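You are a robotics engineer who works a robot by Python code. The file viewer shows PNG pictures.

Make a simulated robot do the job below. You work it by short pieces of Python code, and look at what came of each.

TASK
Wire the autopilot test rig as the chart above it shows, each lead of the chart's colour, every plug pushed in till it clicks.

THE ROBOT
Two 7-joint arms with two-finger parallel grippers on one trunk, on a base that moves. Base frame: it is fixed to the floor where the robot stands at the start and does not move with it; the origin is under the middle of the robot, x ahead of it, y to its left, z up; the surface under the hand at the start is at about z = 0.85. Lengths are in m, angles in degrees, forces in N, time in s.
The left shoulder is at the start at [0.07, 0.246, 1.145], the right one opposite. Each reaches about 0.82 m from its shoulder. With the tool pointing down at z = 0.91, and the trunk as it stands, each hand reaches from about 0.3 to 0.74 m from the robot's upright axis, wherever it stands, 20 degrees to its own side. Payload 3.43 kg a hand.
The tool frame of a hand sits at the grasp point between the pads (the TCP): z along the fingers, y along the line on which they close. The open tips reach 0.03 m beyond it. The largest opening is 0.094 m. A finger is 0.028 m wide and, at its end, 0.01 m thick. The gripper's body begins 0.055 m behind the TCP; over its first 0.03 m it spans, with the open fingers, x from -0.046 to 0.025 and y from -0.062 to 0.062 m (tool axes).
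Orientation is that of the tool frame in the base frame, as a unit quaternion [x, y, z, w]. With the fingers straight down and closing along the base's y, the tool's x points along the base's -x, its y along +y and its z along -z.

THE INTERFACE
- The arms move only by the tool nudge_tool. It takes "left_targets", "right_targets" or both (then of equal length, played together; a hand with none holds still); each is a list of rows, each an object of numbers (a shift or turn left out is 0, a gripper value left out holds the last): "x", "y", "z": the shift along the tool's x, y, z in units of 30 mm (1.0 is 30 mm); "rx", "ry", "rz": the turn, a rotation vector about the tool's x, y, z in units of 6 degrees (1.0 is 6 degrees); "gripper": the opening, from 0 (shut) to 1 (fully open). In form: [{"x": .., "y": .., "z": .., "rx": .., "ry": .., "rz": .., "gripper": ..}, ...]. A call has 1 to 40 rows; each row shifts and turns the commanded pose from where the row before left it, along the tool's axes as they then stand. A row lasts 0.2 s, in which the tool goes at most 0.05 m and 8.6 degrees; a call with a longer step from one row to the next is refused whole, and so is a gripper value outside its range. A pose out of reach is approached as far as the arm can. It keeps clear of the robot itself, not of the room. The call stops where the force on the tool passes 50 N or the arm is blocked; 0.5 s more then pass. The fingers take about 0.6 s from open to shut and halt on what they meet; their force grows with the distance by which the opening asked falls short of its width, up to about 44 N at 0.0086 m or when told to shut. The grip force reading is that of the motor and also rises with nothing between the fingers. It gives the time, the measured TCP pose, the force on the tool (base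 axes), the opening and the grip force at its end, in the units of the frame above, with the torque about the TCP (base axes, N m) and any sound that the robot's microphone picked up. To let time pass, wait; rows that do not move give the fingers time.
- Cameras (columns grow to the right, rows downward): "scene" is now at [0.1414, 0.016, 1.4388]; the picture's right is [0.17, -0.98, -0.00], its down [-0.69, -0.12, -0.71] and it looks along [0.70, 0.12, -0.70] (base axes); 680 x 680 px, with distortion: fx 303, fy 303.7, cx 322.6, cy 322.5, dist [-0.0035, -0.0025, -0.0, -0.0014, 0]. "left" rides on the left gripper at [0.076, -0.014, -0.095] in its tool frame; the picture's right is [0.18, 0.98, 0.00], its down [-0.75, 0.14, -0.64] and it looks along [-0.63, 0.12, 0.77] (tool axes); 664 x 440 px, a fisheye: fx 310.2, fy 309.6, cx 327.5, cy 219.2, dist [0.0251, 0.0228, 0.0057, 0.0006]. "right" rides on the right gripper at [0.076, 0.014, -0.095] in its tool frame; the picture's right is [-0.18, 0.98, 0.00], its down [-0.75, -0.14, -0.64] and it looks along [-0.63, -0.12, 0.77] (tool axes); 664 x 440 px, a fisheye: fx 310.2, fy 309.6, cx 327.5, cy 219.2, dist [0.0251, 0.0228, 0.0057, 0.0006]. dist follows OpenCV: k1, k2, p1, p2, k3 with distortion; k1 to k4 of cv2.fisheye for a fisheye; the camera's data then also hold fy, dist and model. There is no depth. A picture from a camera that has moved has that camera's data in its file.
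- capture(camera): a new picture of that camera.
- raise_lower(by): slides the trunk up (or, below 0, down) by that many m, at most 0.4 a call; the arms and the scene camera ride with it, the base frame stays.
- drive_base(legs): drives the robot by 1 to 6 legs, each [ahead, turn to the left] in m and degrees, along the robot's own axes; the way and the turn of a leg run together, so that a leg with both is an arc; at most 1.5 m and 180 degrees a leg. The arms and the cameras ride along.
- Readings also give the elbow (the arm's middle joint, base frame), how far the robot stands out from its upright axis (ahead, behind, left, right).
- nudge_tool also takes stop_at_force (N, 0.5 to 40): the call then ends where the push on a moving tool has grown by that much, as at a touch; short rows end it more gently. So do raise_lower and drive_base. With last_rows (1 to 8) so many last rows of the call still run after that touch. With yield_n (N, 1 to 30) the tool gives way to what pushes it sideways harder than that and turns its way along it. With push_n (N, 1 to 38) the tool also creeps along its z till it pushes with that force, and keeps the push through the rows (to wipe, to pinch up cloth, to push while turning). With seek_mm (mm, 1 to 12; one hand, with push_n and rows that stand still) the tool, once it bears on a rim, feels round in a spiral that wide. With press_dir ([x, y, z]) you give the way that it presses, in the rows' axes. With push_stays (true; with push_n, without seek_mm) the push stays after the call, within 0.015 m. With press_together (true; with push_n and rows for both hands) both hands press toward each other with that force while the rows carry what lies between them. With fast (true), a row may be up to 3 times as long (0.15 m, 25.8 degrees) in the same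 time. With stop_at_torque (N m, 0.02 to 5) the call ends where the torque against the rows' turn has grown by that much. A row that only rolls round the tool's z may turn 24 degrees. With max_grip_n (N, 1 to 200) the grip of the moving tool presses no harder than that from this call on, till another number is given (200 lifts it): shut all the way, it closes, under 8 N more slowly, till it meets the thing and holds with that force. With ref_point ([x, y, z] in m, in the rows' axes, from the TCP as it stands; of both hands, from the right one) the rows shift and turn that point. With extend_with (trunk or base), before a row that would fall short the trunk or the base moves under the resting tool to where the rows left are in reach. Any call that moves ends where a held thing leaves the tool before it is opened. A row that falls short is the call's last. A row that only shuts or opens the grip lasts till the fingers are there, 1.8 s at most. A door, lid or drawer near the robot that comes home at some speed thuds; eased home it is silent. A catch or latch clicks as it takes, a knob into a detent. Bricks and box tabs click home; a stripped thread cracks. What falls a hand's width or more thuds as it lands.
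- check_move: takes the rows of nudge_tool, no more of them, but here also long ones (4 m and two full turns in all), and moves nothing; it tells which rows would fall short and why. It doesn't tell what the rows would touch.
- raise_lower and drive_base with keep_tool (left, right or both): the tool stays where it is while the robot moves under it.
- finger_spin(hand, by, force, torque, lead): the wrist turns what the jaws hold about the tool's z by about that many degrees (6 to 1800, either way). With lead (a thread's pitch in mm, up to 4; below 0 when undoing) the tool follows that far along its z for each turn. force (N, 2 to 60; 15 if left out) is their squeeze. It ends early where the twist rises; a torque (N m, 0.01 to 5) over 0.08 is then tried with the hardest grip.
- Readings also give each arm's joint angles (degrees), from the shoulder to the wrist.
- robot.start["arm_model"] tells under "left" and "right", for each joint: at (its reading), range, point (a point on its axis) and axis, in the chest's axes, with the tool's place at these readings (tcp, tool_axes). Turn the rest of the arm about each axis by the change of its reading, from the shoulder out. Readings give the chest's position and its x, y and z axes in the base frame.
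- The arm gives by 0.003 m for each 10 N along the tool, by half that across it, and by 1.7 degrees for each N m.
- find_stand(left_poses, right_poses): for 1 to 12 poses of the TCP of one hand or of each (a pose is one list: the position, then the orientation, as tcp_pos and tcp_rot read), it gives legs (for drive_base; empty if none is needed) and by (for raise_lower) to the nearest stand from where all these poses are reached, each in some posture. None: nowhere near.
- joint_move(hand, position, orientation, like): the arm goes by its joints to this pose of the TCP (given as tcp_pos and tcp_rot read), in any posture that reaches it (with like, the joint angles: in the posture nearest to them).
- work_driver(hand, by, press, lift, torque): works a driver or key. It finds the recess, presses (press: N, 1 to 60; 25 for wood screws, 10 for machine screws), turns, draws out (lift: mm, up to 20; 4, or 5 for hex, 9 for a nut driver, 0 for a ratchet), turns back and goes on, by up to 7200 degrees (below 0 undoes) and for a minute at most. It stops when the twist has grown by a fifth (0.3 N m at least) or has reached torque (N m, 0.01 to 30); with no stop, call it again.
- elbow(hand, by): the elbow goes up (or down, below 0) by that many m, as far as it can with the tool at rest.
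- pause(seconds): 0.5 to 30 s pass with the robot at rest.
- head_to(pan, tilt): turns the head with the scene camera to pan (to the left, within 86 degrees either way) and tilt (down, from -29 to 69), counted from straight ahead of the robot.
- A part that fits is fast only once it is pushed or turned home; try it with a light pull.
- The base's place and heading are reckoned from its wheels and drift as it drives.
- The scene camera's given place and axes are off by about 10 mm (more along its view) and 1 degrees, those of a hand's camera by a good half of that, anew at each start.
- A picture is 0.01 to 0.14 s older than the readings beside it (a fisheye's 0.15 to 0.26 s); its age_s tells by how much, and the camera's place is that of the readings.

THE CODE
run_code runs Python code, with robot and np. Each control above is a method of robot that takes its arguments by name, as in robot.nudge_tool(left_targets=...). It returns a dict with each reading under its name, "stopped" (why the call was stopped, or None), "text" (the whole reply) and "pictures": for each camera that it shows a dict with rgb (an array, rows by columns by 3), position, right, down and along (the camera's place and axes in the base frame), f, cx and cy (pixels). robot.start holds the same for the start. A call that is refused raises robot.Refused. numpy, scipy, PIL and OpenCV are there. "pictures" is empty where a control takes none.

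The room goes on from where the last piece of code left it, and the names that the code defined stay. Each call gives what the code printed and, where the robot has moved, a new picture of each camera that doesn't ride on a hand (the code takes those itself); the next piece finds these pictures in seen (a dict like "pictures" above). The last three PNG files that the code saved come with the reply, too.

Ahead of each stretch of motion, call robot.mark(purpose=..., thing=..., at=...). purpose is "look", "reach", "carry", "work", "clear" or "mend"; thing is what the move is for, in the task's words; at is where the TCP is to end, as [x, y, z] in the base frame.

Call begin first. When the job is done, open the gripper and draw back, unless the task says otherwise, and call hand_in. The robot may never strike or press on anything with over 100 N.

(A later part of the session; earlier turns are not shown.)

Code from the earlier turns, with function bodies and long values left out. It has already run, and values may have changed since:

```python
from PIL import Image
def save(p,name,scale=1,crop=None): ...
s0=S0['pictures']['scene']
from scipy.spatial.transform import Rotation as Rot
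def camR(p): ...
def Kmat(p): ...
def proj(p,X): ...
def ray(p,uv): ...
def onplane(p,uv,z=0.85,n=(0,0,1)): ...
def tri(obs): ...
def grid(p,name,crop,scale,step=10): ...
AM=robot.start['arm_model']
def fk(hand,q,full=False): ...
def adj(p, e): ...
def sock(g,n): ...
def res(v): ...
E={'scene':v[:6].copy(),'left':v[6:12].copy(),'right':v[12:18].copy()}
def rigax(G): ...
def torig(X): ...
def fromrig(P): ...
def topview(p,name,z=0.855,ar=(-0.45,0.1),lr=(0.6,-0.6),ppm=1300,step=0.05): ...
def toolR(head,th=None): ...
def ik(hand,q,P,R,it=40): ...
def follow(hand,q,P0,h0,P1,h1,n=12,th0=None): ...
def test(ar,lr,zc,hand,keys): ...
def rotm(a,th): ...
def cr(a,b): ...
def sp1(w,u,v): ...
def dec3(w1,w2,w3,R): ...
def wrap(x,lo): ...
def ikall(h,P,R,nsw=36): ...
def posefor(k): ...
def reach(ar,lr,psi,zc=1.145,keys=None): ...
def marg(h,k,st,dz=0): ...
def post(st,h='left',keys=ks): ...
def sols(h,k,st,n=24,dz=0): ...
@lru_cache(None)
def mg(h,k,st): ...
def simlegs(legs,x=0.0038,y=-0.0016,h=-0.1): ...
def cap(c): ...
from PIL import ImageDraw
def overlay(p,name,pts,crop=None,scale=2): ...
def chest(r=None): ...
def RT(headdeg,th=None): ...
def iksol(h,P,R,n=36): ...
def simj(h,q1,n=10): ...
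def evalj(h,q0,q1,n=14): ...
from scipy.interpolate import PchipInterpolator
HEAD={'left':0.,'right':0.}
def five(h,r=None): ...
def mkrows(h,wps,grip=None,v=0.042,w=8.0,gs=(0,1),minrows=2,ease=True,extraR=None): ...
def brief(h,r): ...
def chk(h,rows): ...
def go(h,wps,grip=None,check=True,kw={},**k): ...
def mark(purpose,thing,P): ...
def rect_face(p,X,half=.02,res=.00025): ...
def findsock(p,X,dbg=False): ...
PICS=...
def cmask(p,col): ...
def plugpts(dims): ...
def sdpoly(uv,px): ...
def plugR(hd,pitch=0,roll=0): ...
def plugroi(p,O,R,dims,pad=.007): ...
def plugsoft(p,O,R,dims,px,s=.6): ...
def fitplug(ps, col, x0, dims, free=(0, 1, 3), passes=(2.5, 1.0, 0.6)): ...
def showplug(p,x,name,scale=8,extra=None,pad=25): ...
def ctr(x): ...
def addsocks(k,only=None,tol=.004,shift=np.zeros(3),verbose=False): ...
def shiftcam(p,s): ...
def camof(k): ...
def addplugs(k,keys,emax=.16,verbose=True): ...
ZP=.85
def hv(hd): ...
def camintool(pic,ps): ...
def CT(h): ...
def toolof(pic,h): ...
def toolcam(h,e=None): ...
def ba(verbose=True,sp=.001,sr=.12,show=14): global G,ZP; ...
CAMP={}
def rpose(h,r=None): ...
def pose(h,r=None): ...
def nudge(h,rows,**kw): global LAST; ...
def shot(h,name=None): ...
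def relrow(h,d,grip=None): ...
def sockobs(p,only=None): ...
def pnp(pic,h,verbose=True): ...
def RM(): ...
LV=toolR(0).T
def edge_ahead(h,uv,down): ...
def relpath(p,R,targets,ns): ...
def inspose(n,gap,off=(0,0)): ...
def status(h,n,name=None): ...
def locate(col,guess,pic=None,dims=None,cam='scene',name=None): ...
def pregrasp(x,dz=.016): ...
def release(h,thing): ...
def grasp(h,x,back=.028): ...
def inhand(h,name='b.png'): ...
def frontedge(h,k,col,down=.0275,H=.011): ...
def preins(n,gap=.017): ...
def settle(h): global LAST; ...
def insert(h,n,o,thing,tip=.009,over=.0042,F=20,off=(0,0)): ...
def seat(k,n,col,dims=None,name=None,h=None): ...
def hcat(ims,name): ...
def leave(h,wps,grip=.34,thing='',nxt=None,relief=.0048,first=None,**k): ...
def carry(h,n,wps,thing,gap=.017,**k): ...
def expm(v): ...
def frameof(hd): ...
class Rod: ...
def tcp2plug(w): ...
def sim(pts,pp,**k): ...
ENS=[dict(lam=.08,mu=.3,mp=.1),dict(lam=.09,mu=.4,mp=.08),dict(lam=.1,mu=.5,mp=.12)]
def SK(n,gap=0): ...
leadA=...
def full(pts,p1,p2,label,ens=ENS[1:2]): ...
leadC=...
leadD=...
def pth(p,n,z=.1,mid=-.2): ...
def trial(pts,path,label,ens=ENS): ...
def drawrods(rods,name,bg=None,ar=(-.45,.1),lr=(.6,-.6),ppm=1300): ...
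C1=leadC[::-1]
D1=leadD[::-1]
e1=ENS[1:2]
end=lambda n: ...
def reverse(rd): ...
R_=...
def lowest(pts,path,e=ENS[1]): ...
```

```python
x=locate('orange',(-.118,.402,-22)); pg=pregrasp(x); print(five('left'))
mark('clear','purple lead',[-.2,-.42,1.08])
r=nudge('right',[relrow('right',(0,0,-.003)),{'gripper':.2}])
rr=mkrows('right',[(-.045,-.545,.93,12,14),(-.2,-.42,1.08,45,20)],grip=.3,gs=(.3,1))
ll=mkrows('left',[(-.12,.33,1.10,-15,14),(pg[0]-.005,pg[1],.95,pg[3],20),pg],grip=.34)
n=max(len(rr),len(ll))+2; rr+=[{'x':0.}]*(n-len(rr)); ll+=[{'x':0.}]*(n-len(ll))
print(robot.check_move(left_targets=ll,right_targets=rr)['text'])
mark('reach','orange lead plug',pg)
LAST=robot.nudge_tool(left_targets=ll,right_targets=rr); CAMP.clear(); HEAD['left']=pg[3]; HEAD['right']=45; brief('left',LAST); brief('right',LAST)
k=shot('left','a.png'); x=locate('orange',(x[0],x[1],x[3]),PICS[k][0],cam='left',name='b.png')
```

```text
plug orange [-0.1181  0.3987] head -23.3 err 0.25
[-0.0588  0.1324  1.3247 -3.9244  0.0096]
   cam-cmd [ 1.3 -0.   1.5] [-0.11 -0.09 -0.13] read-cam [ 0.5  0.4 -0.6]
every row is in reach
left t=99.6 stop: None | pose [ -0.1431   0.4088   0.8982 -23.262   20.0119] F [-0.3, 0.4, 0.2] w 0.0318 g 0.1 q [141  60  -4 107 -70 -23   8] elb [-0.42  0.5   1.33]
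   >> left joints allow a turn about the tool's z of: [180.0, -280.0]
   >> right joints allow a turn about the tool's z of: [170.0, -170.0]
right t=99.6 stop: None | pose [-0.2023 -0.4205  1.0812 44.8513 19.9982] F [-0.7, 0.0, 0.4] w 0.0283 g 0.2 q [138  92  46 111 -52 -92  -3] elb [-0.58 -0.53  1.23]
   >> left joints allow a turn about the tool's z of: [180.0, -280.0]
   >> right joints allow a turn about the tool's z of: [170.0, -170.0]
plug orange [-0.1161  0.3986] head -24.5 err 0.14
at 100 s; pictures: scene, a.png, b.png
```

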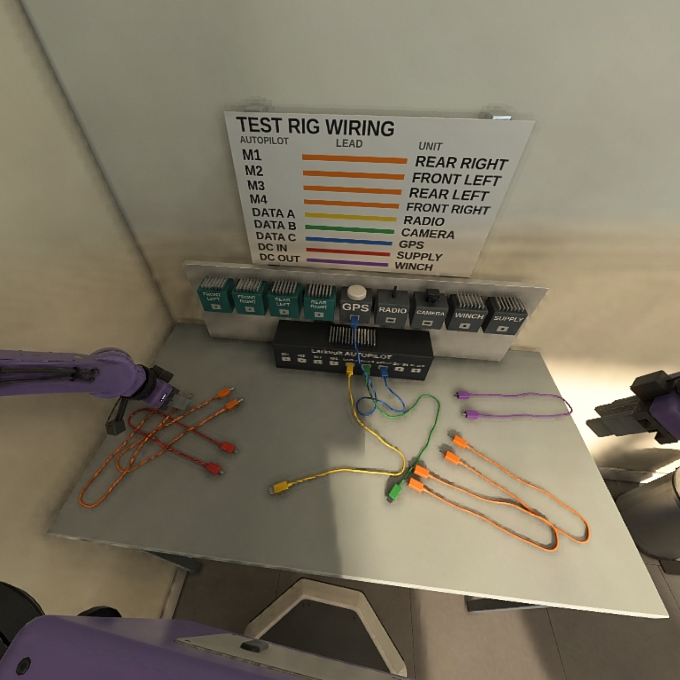

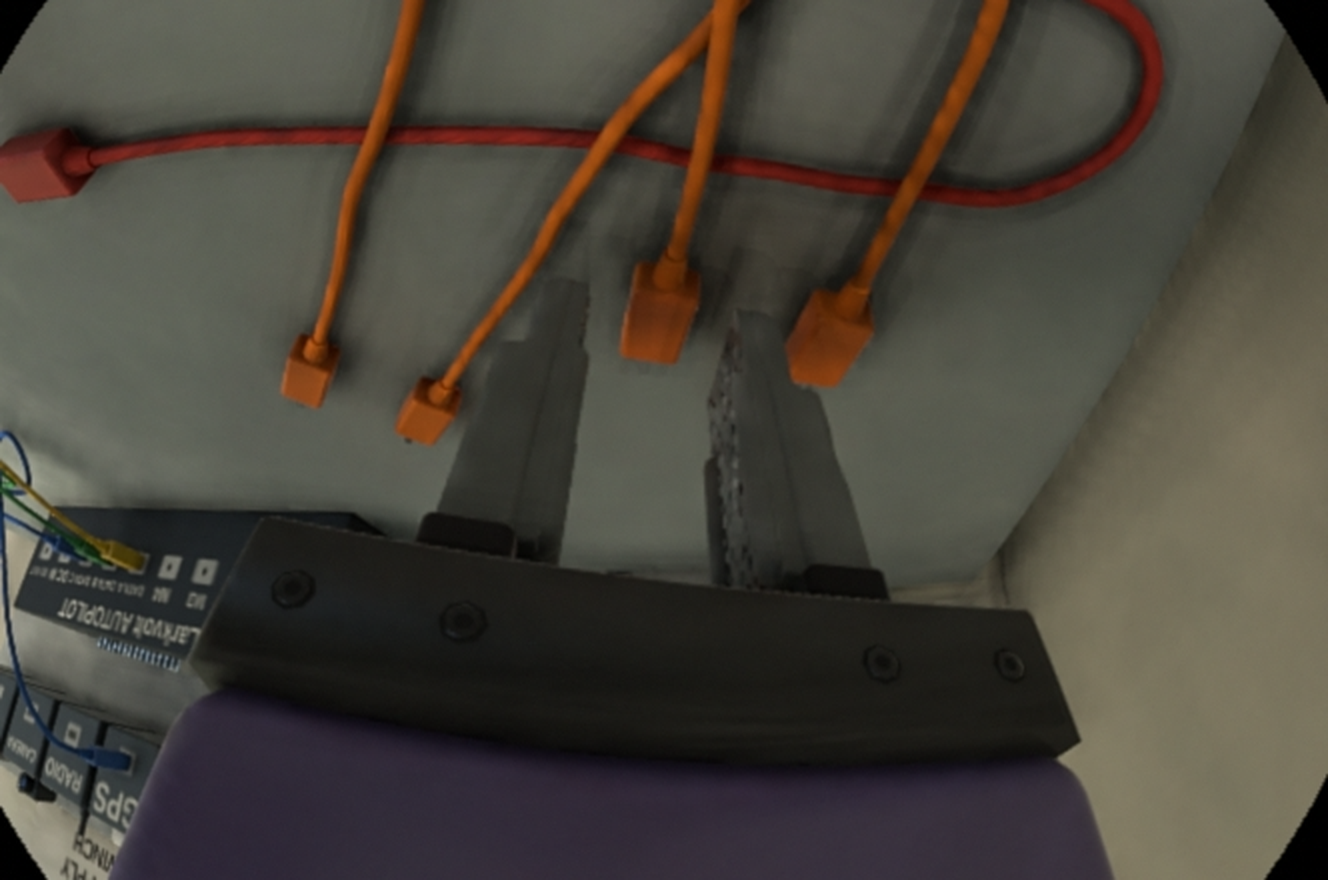

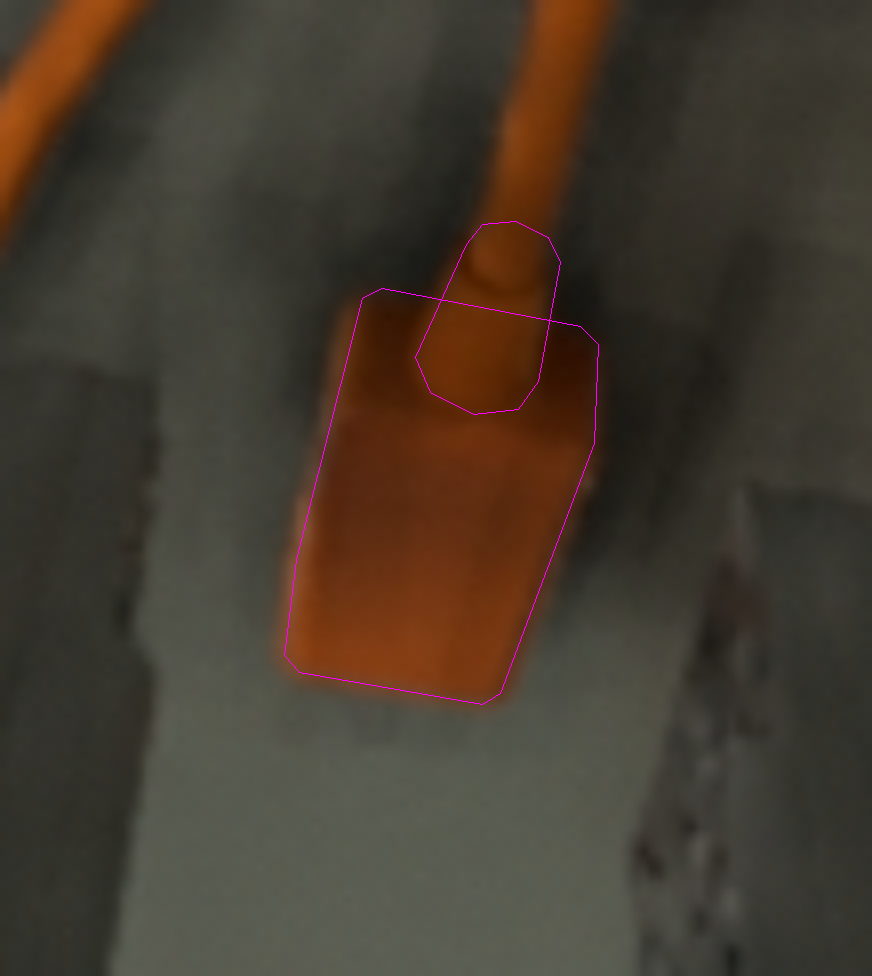

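```python
KA=k
for kk in list(PICS)[18:]:
    if PICS[kk][1]=='right': print(kk,np.round(torig(toolof(PICS[kk][0],'right')[0])[0],3),end='; ')
print()
def fitdims(kk,col,g,name=None):
    p=adj(PICS[kk][0],E[PICS[kk][1]]); best=None
    x,e=fitplug([p],col,[g[0],g[1],.856,g[2]],[.026,.015,.012],passes=(4,2,1))
    x,e=fitplug([p],col,x,x[4:7],free=(0,1,3,4,5,6),passes=(1,.6)); print(kk,np.round(x[:7],4),round(e,3)); return showplug(p,x,None,7,pad=28),x,p
i1,x1,p1=fitdims('R32','orange',(-.152,-.246,58)); i2,x2,p2=fitdims('R32','orange',(-.191,-.222,62)); i3,x3,p3=fitdims('R23','purple',(-.173,.148,100)); i4,x4,p4=fitdims('R23','purple',(-.125,.159,101))
hcat([i1,i2],'a.png'); hcat([i3,i4],'b.png')
```

```text
R18 [-0.05  -0.341  0.899]; R19 [-0.05  -0.342  0.884]; R20 [-0.044 -0.084  0.921]; R21 [-0.03  -0.085  0.922]; R22 [-0.03  -0.085  0.922]; R23 [-0.247  0.142  0.896]; R24 [-0.252  0.144  0.883]; R25 [-0.043 -0.002  0.921]; R26 [-0.043 -0.002  0.921]; R27 [-0.027 -0.     0.922]; R28 [-0.079 -0.159  0.897]; R29 [-0.079 -0.158  0.884]; R30 [-0.013  0.001  1.057]; R31 [ 0.005 -0.     1.058]; R32 [-0.098 -0.112  0.915]; R33 [-0.101 -0.112  0.883]; R34 [-0.094 -0.286  0.892]; R35 [-0.077 -0.396  0.895]; R36 [-0.04  -0.504  0.894]; 
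R32 [-0.1548 -0.2433  0.856  59.2498  0.0245  0.0156  0.0118] 0.152
R32 [-0.1929 -0.2192  0.856  64.1549  0.0234  0.0148  0.013 ] 0.21
R23 [ -0.1714   0.1441   0.856  100.7596   0.0253   0.0149   0.012 ] 0.062
R23 [ -0.1242   0.1572   0.856  100.6585   0.0256   0.0155   0.0116] 0.061
at 100 s; pictures: a.png, b.png
```

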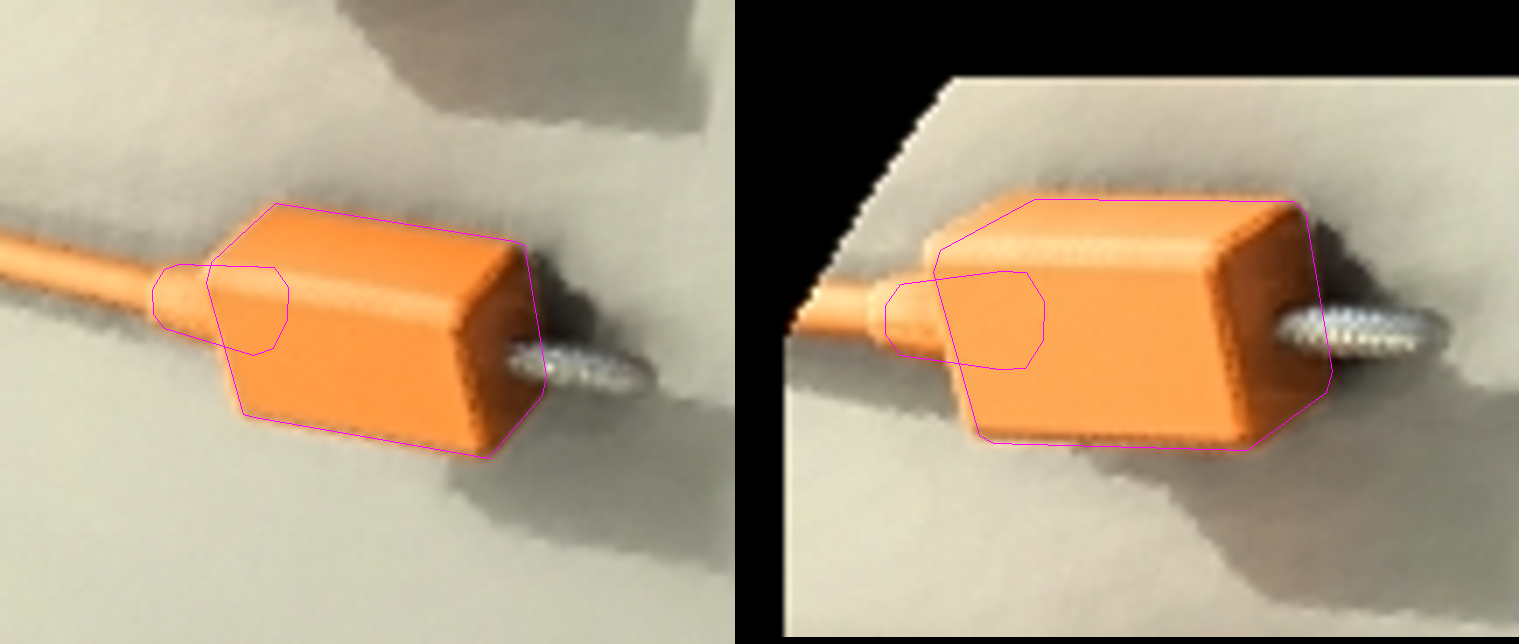

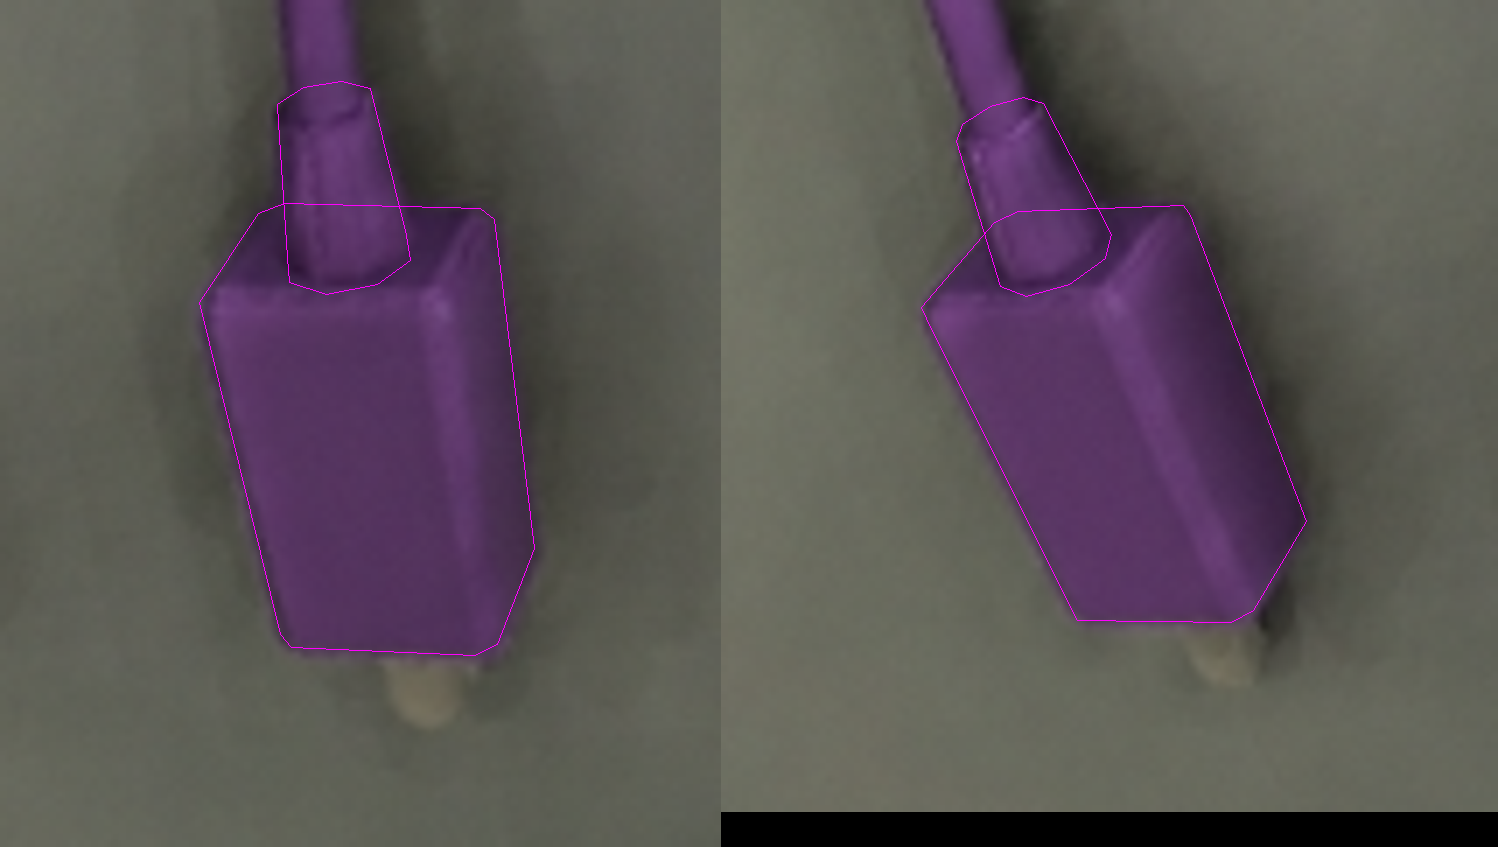

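```python
def tiplen(p,x,px,pad=28,sc=7):
    b,_=plugpts(x[4:7]); uv=proj(p,fromrig(x[:3])[0]+b@plugR(x[3]).T); c=(uv.min(0)-pad).astype(int); T=torig(onplane(p,[c+np.array(px)/sc-.5],x[2]))[0]-x[:3]; return T@hv(x[3]),T@hv(x[3]+90)
print(tiplen(p1,x1,(655,381)),tiplen(p2,x2,(1450-735,328)),tiplen(p3,x3,(428,722)))
r=grasp('left',x); k=inhand('left'); ah=frontedge('left',k,'orange',down=.0278)
```

```text
(np.float64(0.014988379995488674), np.float64(-0.0004222737312024727)) (np.float64(0.015342948995868936), np.float64(0.00029939813594400647)) (np.float64(0.011980327622213263), np.float64(-0.0005833279782888472))
   cam-cmd [-0.4  0.4  6.5] [0.07 0.11 0.11] read-cam [ 0.8 -0.5 -0.4]
left t=102.4 stop: None | pose [ -0.142    0.4106   0.8839 -24.3762  19.875 ] F [0.1, 0.9, 0.3] w 0.0149 g 43.6 q [136  61  -1 105 -70 -22   5] elb [-0.41  0.5   1.32]
   >> left joints allow a turn about the tool's z of: [180.0, -290.0]
   >> a touch in row 9; it went on from row 11
front edge v 203.5 ahead 0.0278
at 102 s; pictures: scene, b.png
```

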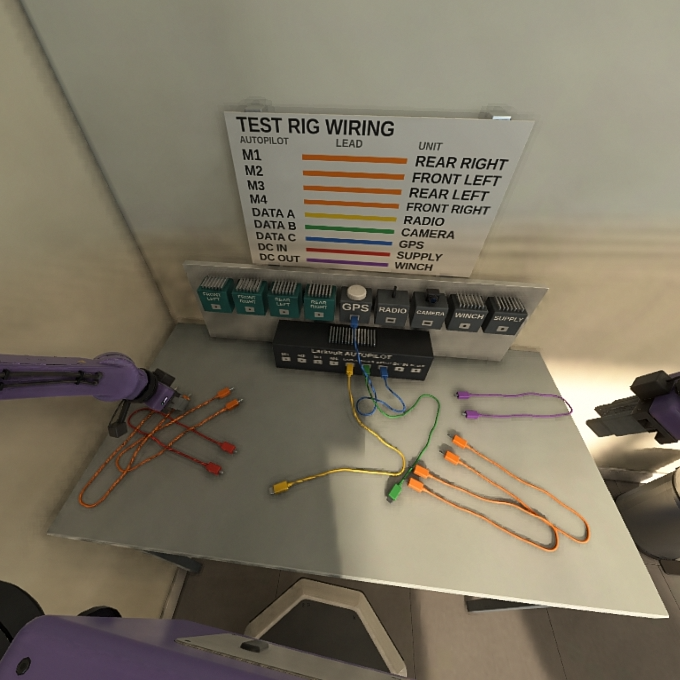

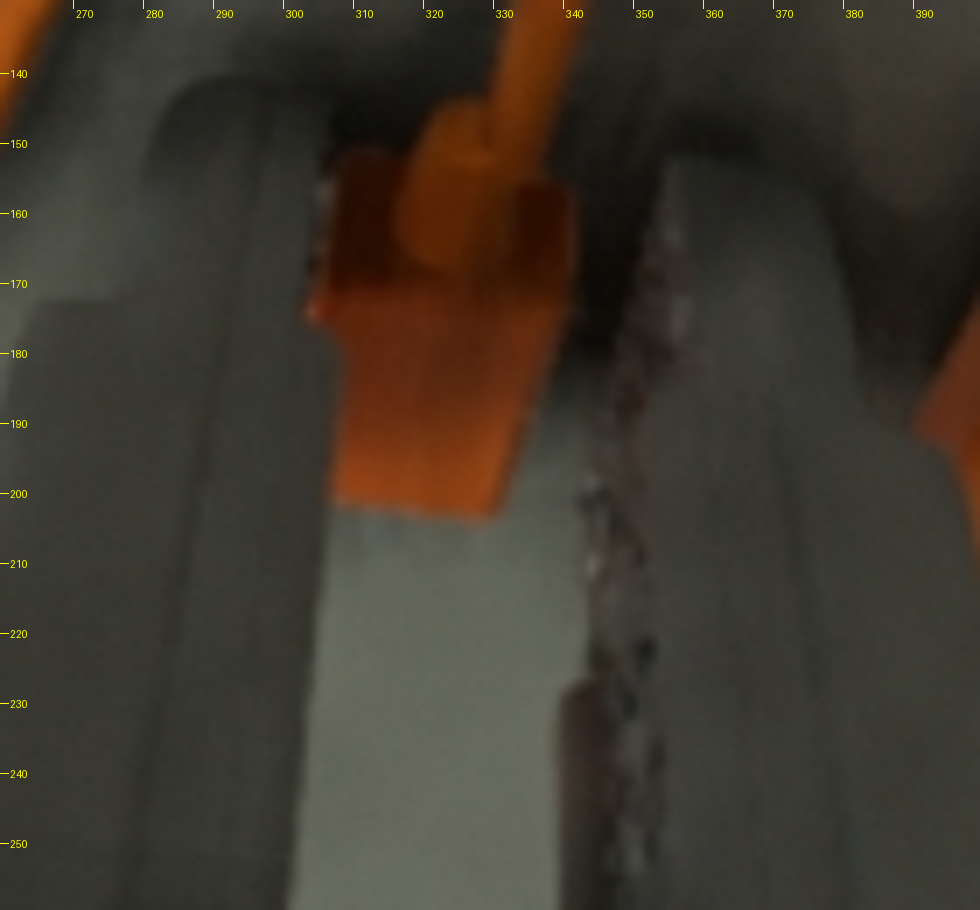

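```python
print(LAST['stands out'],LAST['left_elbow'],torig(LAST['left_elbow']),LAST['robot x, y, heading'],torig([LAST['robot x, y, heading'][0],LAST['robot x, y, heading'][1],0]))
grid(s0,'a.png',(60,100,230,660),2,20)
grid(PICS[KA][0],'b.png',(440,220,600,380),5,10)
```

```text
[0.5, 0.272, 0.572, 0.598] [0.2883, 0.5001, 1.3155] [[-0.4092  0.4977  1.3155]] [0.1801, -0.0236, 9.2] [[-0.6328  0.012   0.    ]]
at 102 s; pictures: a.png, b.png
```

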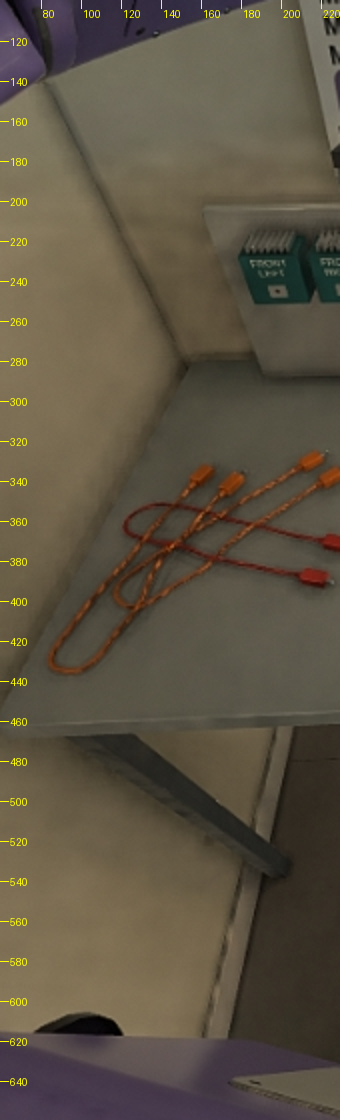

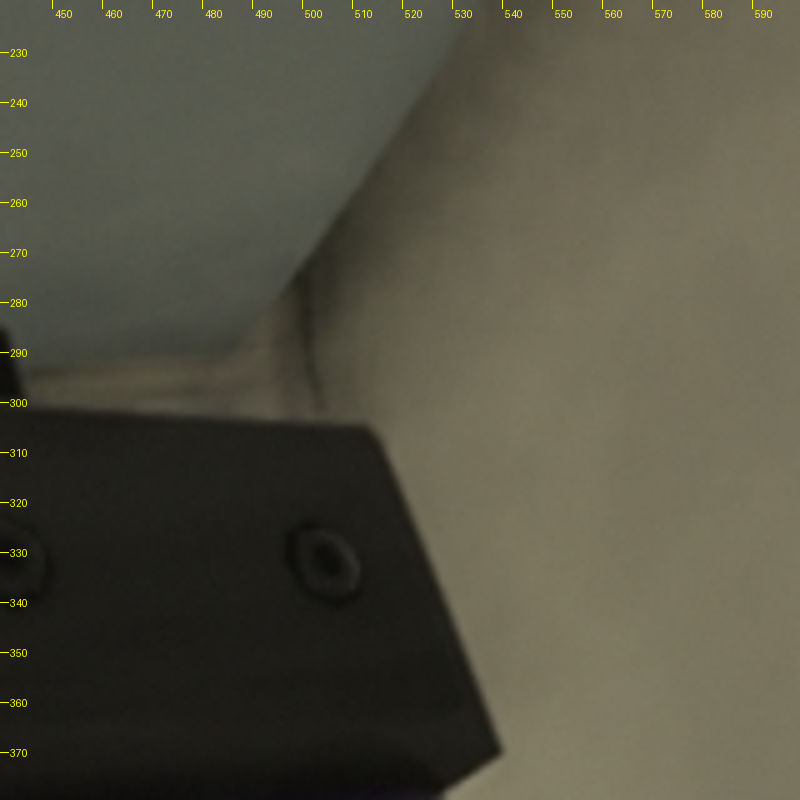

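```python
def hline(p,uv):
    r_=ray(p,uv).mean(0); o=torig(p['position'])[0][:2]; d=(RM()@r_)[:2]; return o,d/np.linalg.norm(d)
ls=[hline(camof('s0'),[(84,142),(120,215),(148,272)]),hline(camof(KA),[(500,280),(503,298)]),hline(camof('L1'),[(501,172),(560,245)])]
A_=sum(np.eye(2)-np.outer(d,d) for o,d in ls); b_=sum((np.eye(2)-np.outer(d,d))@o for o,d in ls); print(np.linalg.solve(A_,b_),ls)
print(torig(onplane(camof('s0'),[(173,614),(205,465)],0.)))
def elbowpath(h,wps):
    q=np.array(LAST[h+'_joint angles']); c,C=chest(); f=five(h); W=np.array([f]+[list(w) for w in wps]); out=[]
    for a,b in zip(W[:-1],W[1:]):
        for s in np.linspace(0,1,7)[1:]:
            w=a+(b-a)*s; q,e=ik(h,q,C.T@(fromrig(w[:3])[0]-c),C.T@RT(w[3],w[4]),20); out.append(torig(C@fk(h,q,True)[2][3]+c)[0])
    out=np.array(out); print('elbow l max %.3f'%out[:,1].max(),'end',np.round(out[-1],2),np.round(q))
wA=[(-.148,.40,.93,-22,20),(-.165,.345,1.06,-17,20),(-.168,.2,1.10,-10,20),(-.128,.075,.975,0,20)]
elbowpath('left',wA)
```

```text
[0.1467 0.5663] [(array([-0.6537,  0.0535]), array([0.8433, 0.5374])), (array([-0.2444,  0.4385]), array([0.9494, 0.314 ])), (array([-0.1339,  0.1269]), array([0.5368, 0.8437]))]
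[[-0.612   0.5634  0.    ]
 [-0.1193  0.5658  0.    ]]
elbow l max 0.498 end [-0.37  0.13  1.43] [143. -22.  14. 111.  -6. -12.  41.]
at 102 s; pictures: none, as the robot has not moved
```

```python
p,R=pose('left')
for m,q,e in iksol('left',p,R,36): print(round(m),np.round(q),np.round(e,2))
mark('carry','orange lead plug to M4',preins('M4',0))
LAST=robot.elbow(hand='left',by=0.07); CAMP.clear(); brief('left',LAST); print(LAST['stands out'])
k=inhand('left'); ah=frontedge('left',k,'orange',down=.0278)
```

```text
39 [ 131.   34.  -15.  105.   53.  -12. -102.] [-0.34  0.41  1.37]
39 [ 128.   26.  -19.  105.   76.  -19. -116.] [-0.32  0.37  1.37]
39 [ 125.   18.  -23.  105.   90.  -28. -119.] [-0.3   0.34  1.37]
33 [ 121.   10.  -28.  105.  100.  -37. -117.] [-0.29  0.3   1.36]
26 [ 117.    3.  -33.  105.  108.  -45. -114.] [-0.27  0.27  1.34]
19 [ 112.   -4.  -38.  105.  116.  -54. -110.] [-0.27  0.23  1.32]
13 [ 106.  -10.  -44.  105.  124.  -63. -105.] [-0.26  0.2   1.3 ]
7 [100. -16. -51. 105. 132. -71. -99.] [-0.27  0.18  1.27]
2 [ 92. -21. -59. 105. 140. -79. -93.] [-0.27  0.16  1.23]
3 [  30.  -20. -123.  105. -153. -126.  -33.] [-0.39  0.17  1.  ]
8 [  23.  -15. -131.  105. -143. -128.  -24.] [-0.42  0.19  0.98]
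9 [  17.   -9. -138.  105. -134. -129.  -16.] [-0.44  0.22  0.97]
4 [  12.   -2. -143.  105. -126. -128.   -9.] [-0.46  0.26  0.96]
1 [169. 128.   6. 105. -97. -88.  13.] [-0.53  0.49  1.06]
2 [168. 119.   2. 105. -95. -80.  14.] [-0.53  0.51  1.09]
2 [168. 111.  -4. 105. -93. -72.  15.] [-0.52  0.52  1.13]
15 [ 22.  85. 132. 105. -88. -55.  15.] [-0.49  0.54  1.2 ]
39 [117.  83.  32. 105. -85. -46.  14.] [-0.47  0.54  1.24]
36 [134.  76.  10. 105. -81. -37.  13.] [-0.45  0.53  1.27]
33 [137.  67.   2. 105. -76. -29.  10.] [-0.43  0.51  1.3 ]
34 [136.  59.  -3. 105. -68. -20.   3.] [-0.4   0.49  1.32]
35 [135.  50.  -7. 105. -49. -12. -13.] [-0.38  0.47  1.34]
37 [133.  42. -11. 105.  -1.  -8. -57.] [-0.36  0.44  1.36]
left t=104.3 stop: None | pose [ -0.1421   0.4104   0.8839 -24.4172  19.8324] F [0.7, 0.6, 1.1] w 0.0149 g 43.8 q [132  40 -12 105  16  -8 -73] elb [-0.35  0.43  1.36]
   >> left hand out of reach, approached as far as the arm can: row 1
[0.5, 0.272, 0.516, 0.598]
front edge v 203.5 ahead 0.0277
at 104 s; pictures: scene, b.png
```

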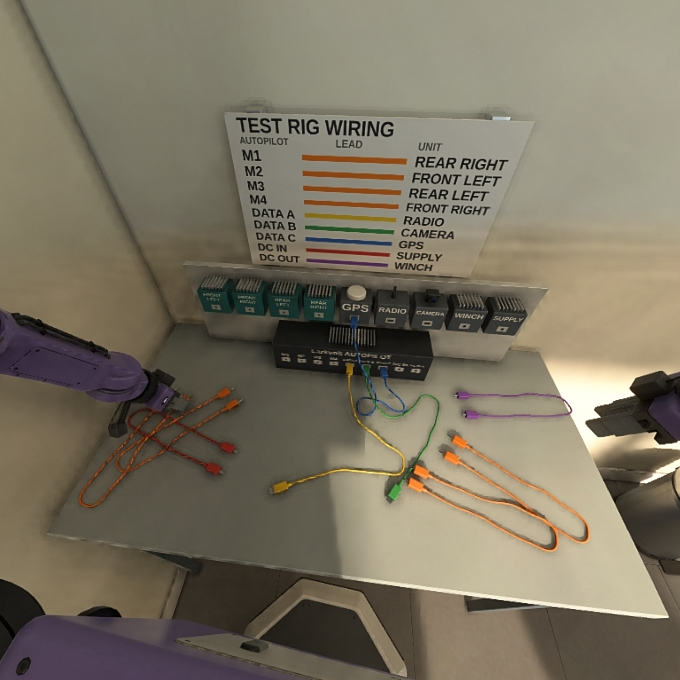

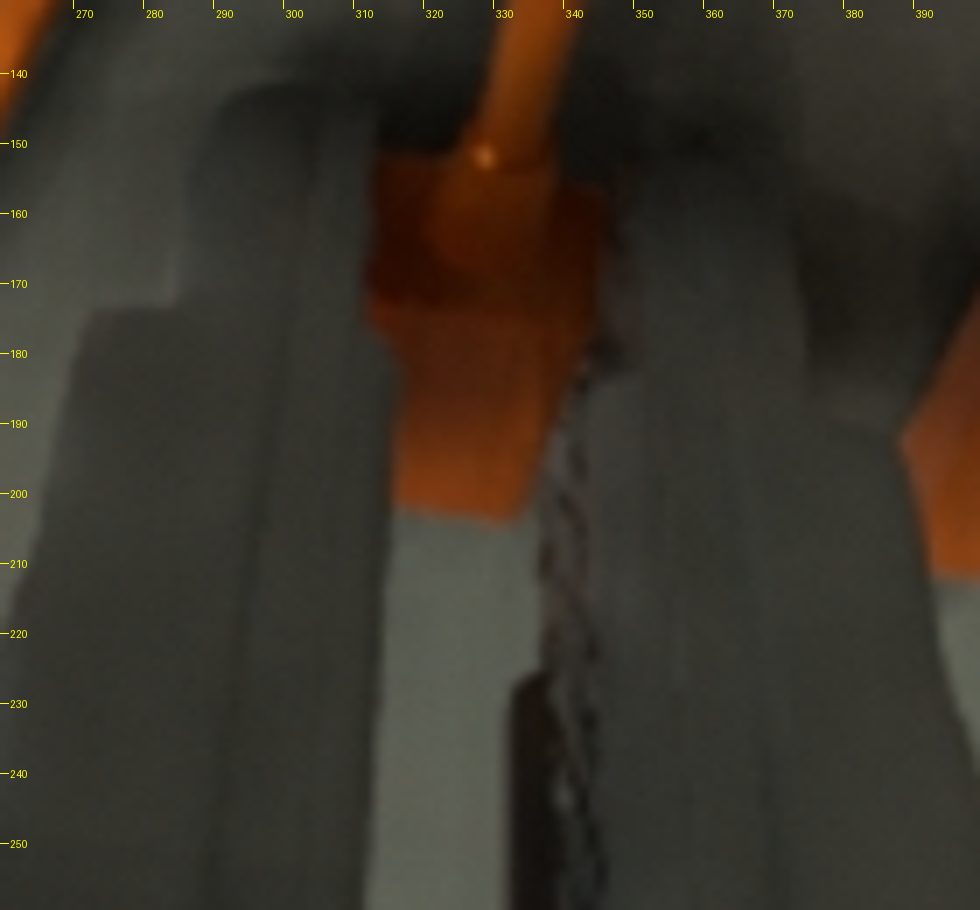

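```python
MOVES=[('left',[147,6,28,59,18,-114,58],[(-.0588,.1324,1.3247,-3.9,0),(-.12,.33,1.10,-15,14),(-.149,.41,.95,-23.3,20),(-.144,.41,.899,-23.3,20)],[141,60,-4,107,-70,-23,8]),
('right',[85,40,49,30,-27,-65,-17],[(-.035,-.548,.886,10,12),(-.045,-.545,.93,12,14),(-.2,-.42,1.08,45,20)],[138,92,46,111,-52,-92,-3]),
('right',[146,33,52,68,82,134,156],[(-.1295,-.285,1.3634,-3.4,0),(-.30,-.15,1.10,110,20)],[125,63,62,134,95,82,105]),
('right',[123,-15,32,114,-10,-33,-123],[(-.365,-.033,.884,178,20),(-.355,-.027,.925,168,20),(-.28,0,.95,90,20),(-.16,-.03,.945,20,20),(-.068,-.042,.923,0,20)],[115,-6,32,84,-62,-37,83]),
('right',[108,-5,34,72,-56,-42,74],[(-.03,-.044,.921,0,20),(-.046,-.044,.957,0,20),(-.085,-.18,.985,-40,20),(-.055,-.326,.945,-88,20),(-.05,-.341,.899,-93,20)],[108,6,8,65,-26,-57,130]),
('right',[110,0,33,76,-58,-39,70],[(-.03,-.085,.922,0,20),(-.046,-.085,.958,0,20),(-.15,.02,.985,45,20),(-.243,.131,.945,117,20),(-.251,.143,.899,123,20)],[88,-5,65,80,-55,-60,-36]),
('right',[107,-15,12,65,-15,-63,152],[(-.08,-.158,.884,-98,20),(-.085,-.185,.93,-90,20),(-.085,-.145,1.02,-45,20),(-.045,-.015,1.06,-2,20),(-.012,0,1.057,0,20)],[118,-6,45,66,-41,-61,70]),
('right',[110,8,33,89,-63,-38,63],[(-.10,-.112,.883,10,12),(-.092,-.285,.893,5,12)],[114,32,27,92,-63,-37,45])]
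def dense(W,n=30):
    W=np.array(W,float); t=np.r_[0,np.cumsum(np.maximum(np.linalg.norm(np.diff(W[:,:3],axis=0),axis=1)/.042,abs(np.diff(W[:,3]))/8)+1e-6)]
    return PchipInterpolator(t,W)(np.linspace(0,t[-1],int(t[-1]*2)+3))
def predict(h,q,W,wj,gain,full=False):
    q=np.array(q,float); c,C=chest(); rg=np.array(AM[h]['range']); mid=rg.mean(1); hr=(rg[:,1]-rg[:,0])/2; el=[]
    for w in dense(W):
        P=C.T@(fromrig(w[:3])[0]-c); R=C.T@RT(w[3],w[4])
        for it in range(3):
            p,r_,pts,axs=fk(h,q,True); e=np.r_[P-p,Rot.from_matrix(R@r_.T).as_rotvec()]; J=np.r_[np.cross(axs,p-pts).T,axs.T]
            Jp=(J*wj).T@np.linalg.inv((J*wj)@J.T+1e-5*np.eye(6)); dq=np.degrees(Jp@e)
            if it==0: u=(q-mid)/hr; dq+=(np.eye(7)-Jp@J)@(-(gain[0]*u+gain[1]*u**5)*100/hr)
            q=q+dq
        el.append(torig(C@pts[3]+c)[0])
    return (q,np.array(el)) if full else q
for wj,gain in[(np.ones(7),(0,0)),(np.ones(7),(1,0)),(np.ones(7),(0,3)),(np.array([.3,.3,1,1,1,1,1]),(0,0))]:
    print(wj,gain,[np.round(predict(h,q0,W,wj,gain)[1]-q1[1]) for h,q0,W,q1 in MOVES])
```

```text
[1. 1. 1. 1. 1. 1. 1.] (0, 0) [np.float64(6.0), np.float64(-0.0), np.float64(-0.0), np.float64(-42.0), np.float64(-0.0), np.float64(1.0), np.float64(0.0), np.float64(-0.0)]
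[1. 1. 1. 1. 1. 1. 1.] (1, 0) [np.float64(7.0), np.float64(-0.0), np.float64(0.0), np.float64(-38.0), np.float64(0.0), np.float64(1.0), np.float64(1.0), np.float64(-0.0)]
[1. 1. 1. 1. 1. 1. 1.] (0, 3) [np.float64(9.0), np.float64(-0.0), np.float64(1.0), np.float64(-37.0), np.float64(1.0), np.float64(2.0), np.float64(2.0), np.float64(0.0)]
[0.3 0.3 1.  1.  1.  1.  1. ] (0, 0) [np.float64(-11.0), np.float64(-1.0), np.float64(-4.0), np.float64(-40.0), np.float64(-1.0), np.float64(-2.0), np.float64(-2.0), np.float64(-5.0)]
at 104 s; pictures: none, as the robot has not moved
```

```python
import inspect
print(five('left'), five('right'))
```

```text
[ -0.1421   0.4104   0.8839 -24.4172  19.8324] [-0.2022 -0.4208  1.0811 44.8497 20.0058]
at 104 s; pictures: none, as the robot has not moved
```

```python
h='left'; PIN=LV@np.array([.028,0,-.0278])
print([k for k in LAST.keys()])
wA=[(-.148,.40,.93,-22,20),(-.165,.345,1.06,-17,20),(-.168,.2,1.10,-10,20),(-.128,.075,.975,0,20)]
q0=LAST['left_joints'] if 'left_joints' in LAST else None
print(q0)
print(preins('M4',.024))
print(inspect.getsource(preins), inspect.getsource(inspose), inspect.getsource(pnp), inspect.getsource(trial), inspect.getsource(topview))
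```

```text
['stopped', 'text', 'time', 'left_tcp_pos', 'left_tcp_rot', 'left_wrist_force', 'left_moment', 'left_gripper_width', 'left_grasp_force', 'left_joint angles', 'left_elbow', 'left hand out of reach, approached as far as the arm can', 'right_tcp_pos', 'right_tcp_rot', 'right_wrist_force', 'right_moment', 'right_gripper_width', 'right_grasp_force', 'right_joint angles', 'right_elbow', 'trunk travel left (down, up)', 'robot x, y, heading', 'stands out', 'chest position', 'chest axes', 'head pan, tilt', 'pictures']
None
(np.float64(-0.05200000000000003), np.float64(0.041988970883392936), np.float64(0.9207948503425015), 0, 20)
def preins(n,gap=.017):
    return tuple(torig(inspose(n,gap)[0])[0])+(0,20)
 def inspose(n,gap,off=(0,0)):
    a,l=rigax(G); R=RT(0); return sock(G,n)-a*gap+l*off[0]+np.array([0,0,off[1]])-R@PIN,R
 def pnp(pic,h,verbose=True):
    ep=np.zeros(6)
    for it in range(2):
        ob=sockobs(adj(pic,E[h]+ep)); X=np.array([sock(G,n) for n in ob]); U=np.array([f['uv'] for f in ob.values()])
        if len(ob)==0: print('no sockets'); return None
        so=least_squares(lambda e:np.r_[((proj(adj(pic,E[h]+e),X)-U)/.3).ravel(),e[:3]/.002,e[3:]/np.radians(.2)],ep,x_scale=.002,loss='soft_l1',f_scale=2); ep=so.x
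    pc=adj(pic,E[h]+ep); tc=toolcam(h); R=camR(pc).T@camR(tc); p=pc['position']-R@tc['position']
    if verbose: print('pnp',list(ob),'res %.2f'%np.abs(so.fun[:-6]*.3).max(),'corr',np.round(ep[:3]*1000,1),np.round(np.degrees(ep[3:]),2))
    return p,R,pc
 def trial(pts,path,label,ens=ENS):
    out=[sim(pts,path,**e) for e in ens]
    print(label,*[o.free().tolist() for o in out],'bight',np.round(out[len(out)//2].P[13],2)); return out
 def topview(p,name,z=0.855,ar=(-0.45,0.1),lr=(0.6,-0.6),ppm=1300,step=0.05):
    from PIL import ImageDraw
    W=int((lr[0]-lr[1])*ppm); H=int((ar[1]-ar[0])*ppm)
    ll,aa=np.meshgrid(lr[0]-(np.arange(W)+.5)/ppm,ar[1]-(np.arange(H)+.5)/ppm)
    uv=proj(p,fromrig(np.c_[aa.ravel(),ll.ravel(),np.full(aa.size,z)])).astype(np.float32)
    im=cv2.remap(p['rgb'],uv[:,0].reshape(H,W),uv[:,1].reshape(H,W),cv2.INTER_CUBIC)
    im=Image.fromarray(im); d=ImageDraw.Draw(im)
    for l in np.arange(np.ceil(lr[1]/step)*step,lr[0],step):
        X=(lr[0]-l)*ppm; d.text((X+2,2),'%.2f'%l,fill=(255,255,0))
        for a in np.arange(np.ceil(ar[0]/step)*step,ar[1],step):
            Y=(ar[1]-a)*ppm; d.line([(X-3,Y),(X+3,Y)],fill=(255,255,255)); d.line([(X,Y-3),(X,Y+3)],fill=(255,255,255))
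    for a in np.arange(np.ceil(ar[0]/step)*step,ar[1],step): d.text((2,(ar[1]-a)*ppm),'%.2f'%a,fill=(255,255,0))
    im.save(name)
at 104 s; pictures: none, as the robot has not moved
```

```python
q0=LAST['left_joint angles']; print(q0, torig(LAST['left_elbow']))
W=[tuple(five(h))]+wA+[preins('M4',.024)]
q,el=predict(h,q0,W,np.ones(7),(0,0),full=True); print(np.round(q,1)); print(np.round(el[::max(1,len(el)//12)],3), el[:,1].max())
print(AM['left']['range'])
sc=cap('scene'); topview(adj(sc,E['scene']),'a.png',ZP); Image.fromarray(sc['rgb']).resize((1360,1360),Image.LANCZOS).save('c.png')
k=shot('left','b.png')
```

```text
[131.9, 40.0, -11.9, 105.0, 16.3, -8.5, -72.6] [[-0.3542  0.4314  1.3615]]
[123.4 -40.   -7.7  86.1  51.7 -24.8   4.2]
[[-0.352  0.432  1.362]
 [-0.364  0.416  1.398]
 [-0.38   0.394  1.432]
 [-0.401  0.365  1.465]
 [-0.422  0.335  1.489]
 [-0.436  0.307  1.502]
 [-0.446  0.274  1.51 ]
 [-0.458  0.236  1.514]
 [-0.469  0.2    1.513]
 [-0.474  0.172  1.507]
 [-0.462  0.146  1.494]
 [-0.441  0.12   1.473]
 [-0.418  0.096  1.446]
 [-0.401  0.078  1.418]
 [-0.384  0.066  1.39 ]
 [-0.365  0.058  1.355]] 0.43246384514713687
[[-66.0, 170.0], [-23.0, 147.0], [-147.0, 147.0], [2.0, 144.0], [-164.0, 164.0], [-164.0, 164.0], [-172.0, 172.0]]
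at 104 s; pictures: a.png, c.png, b.png
```

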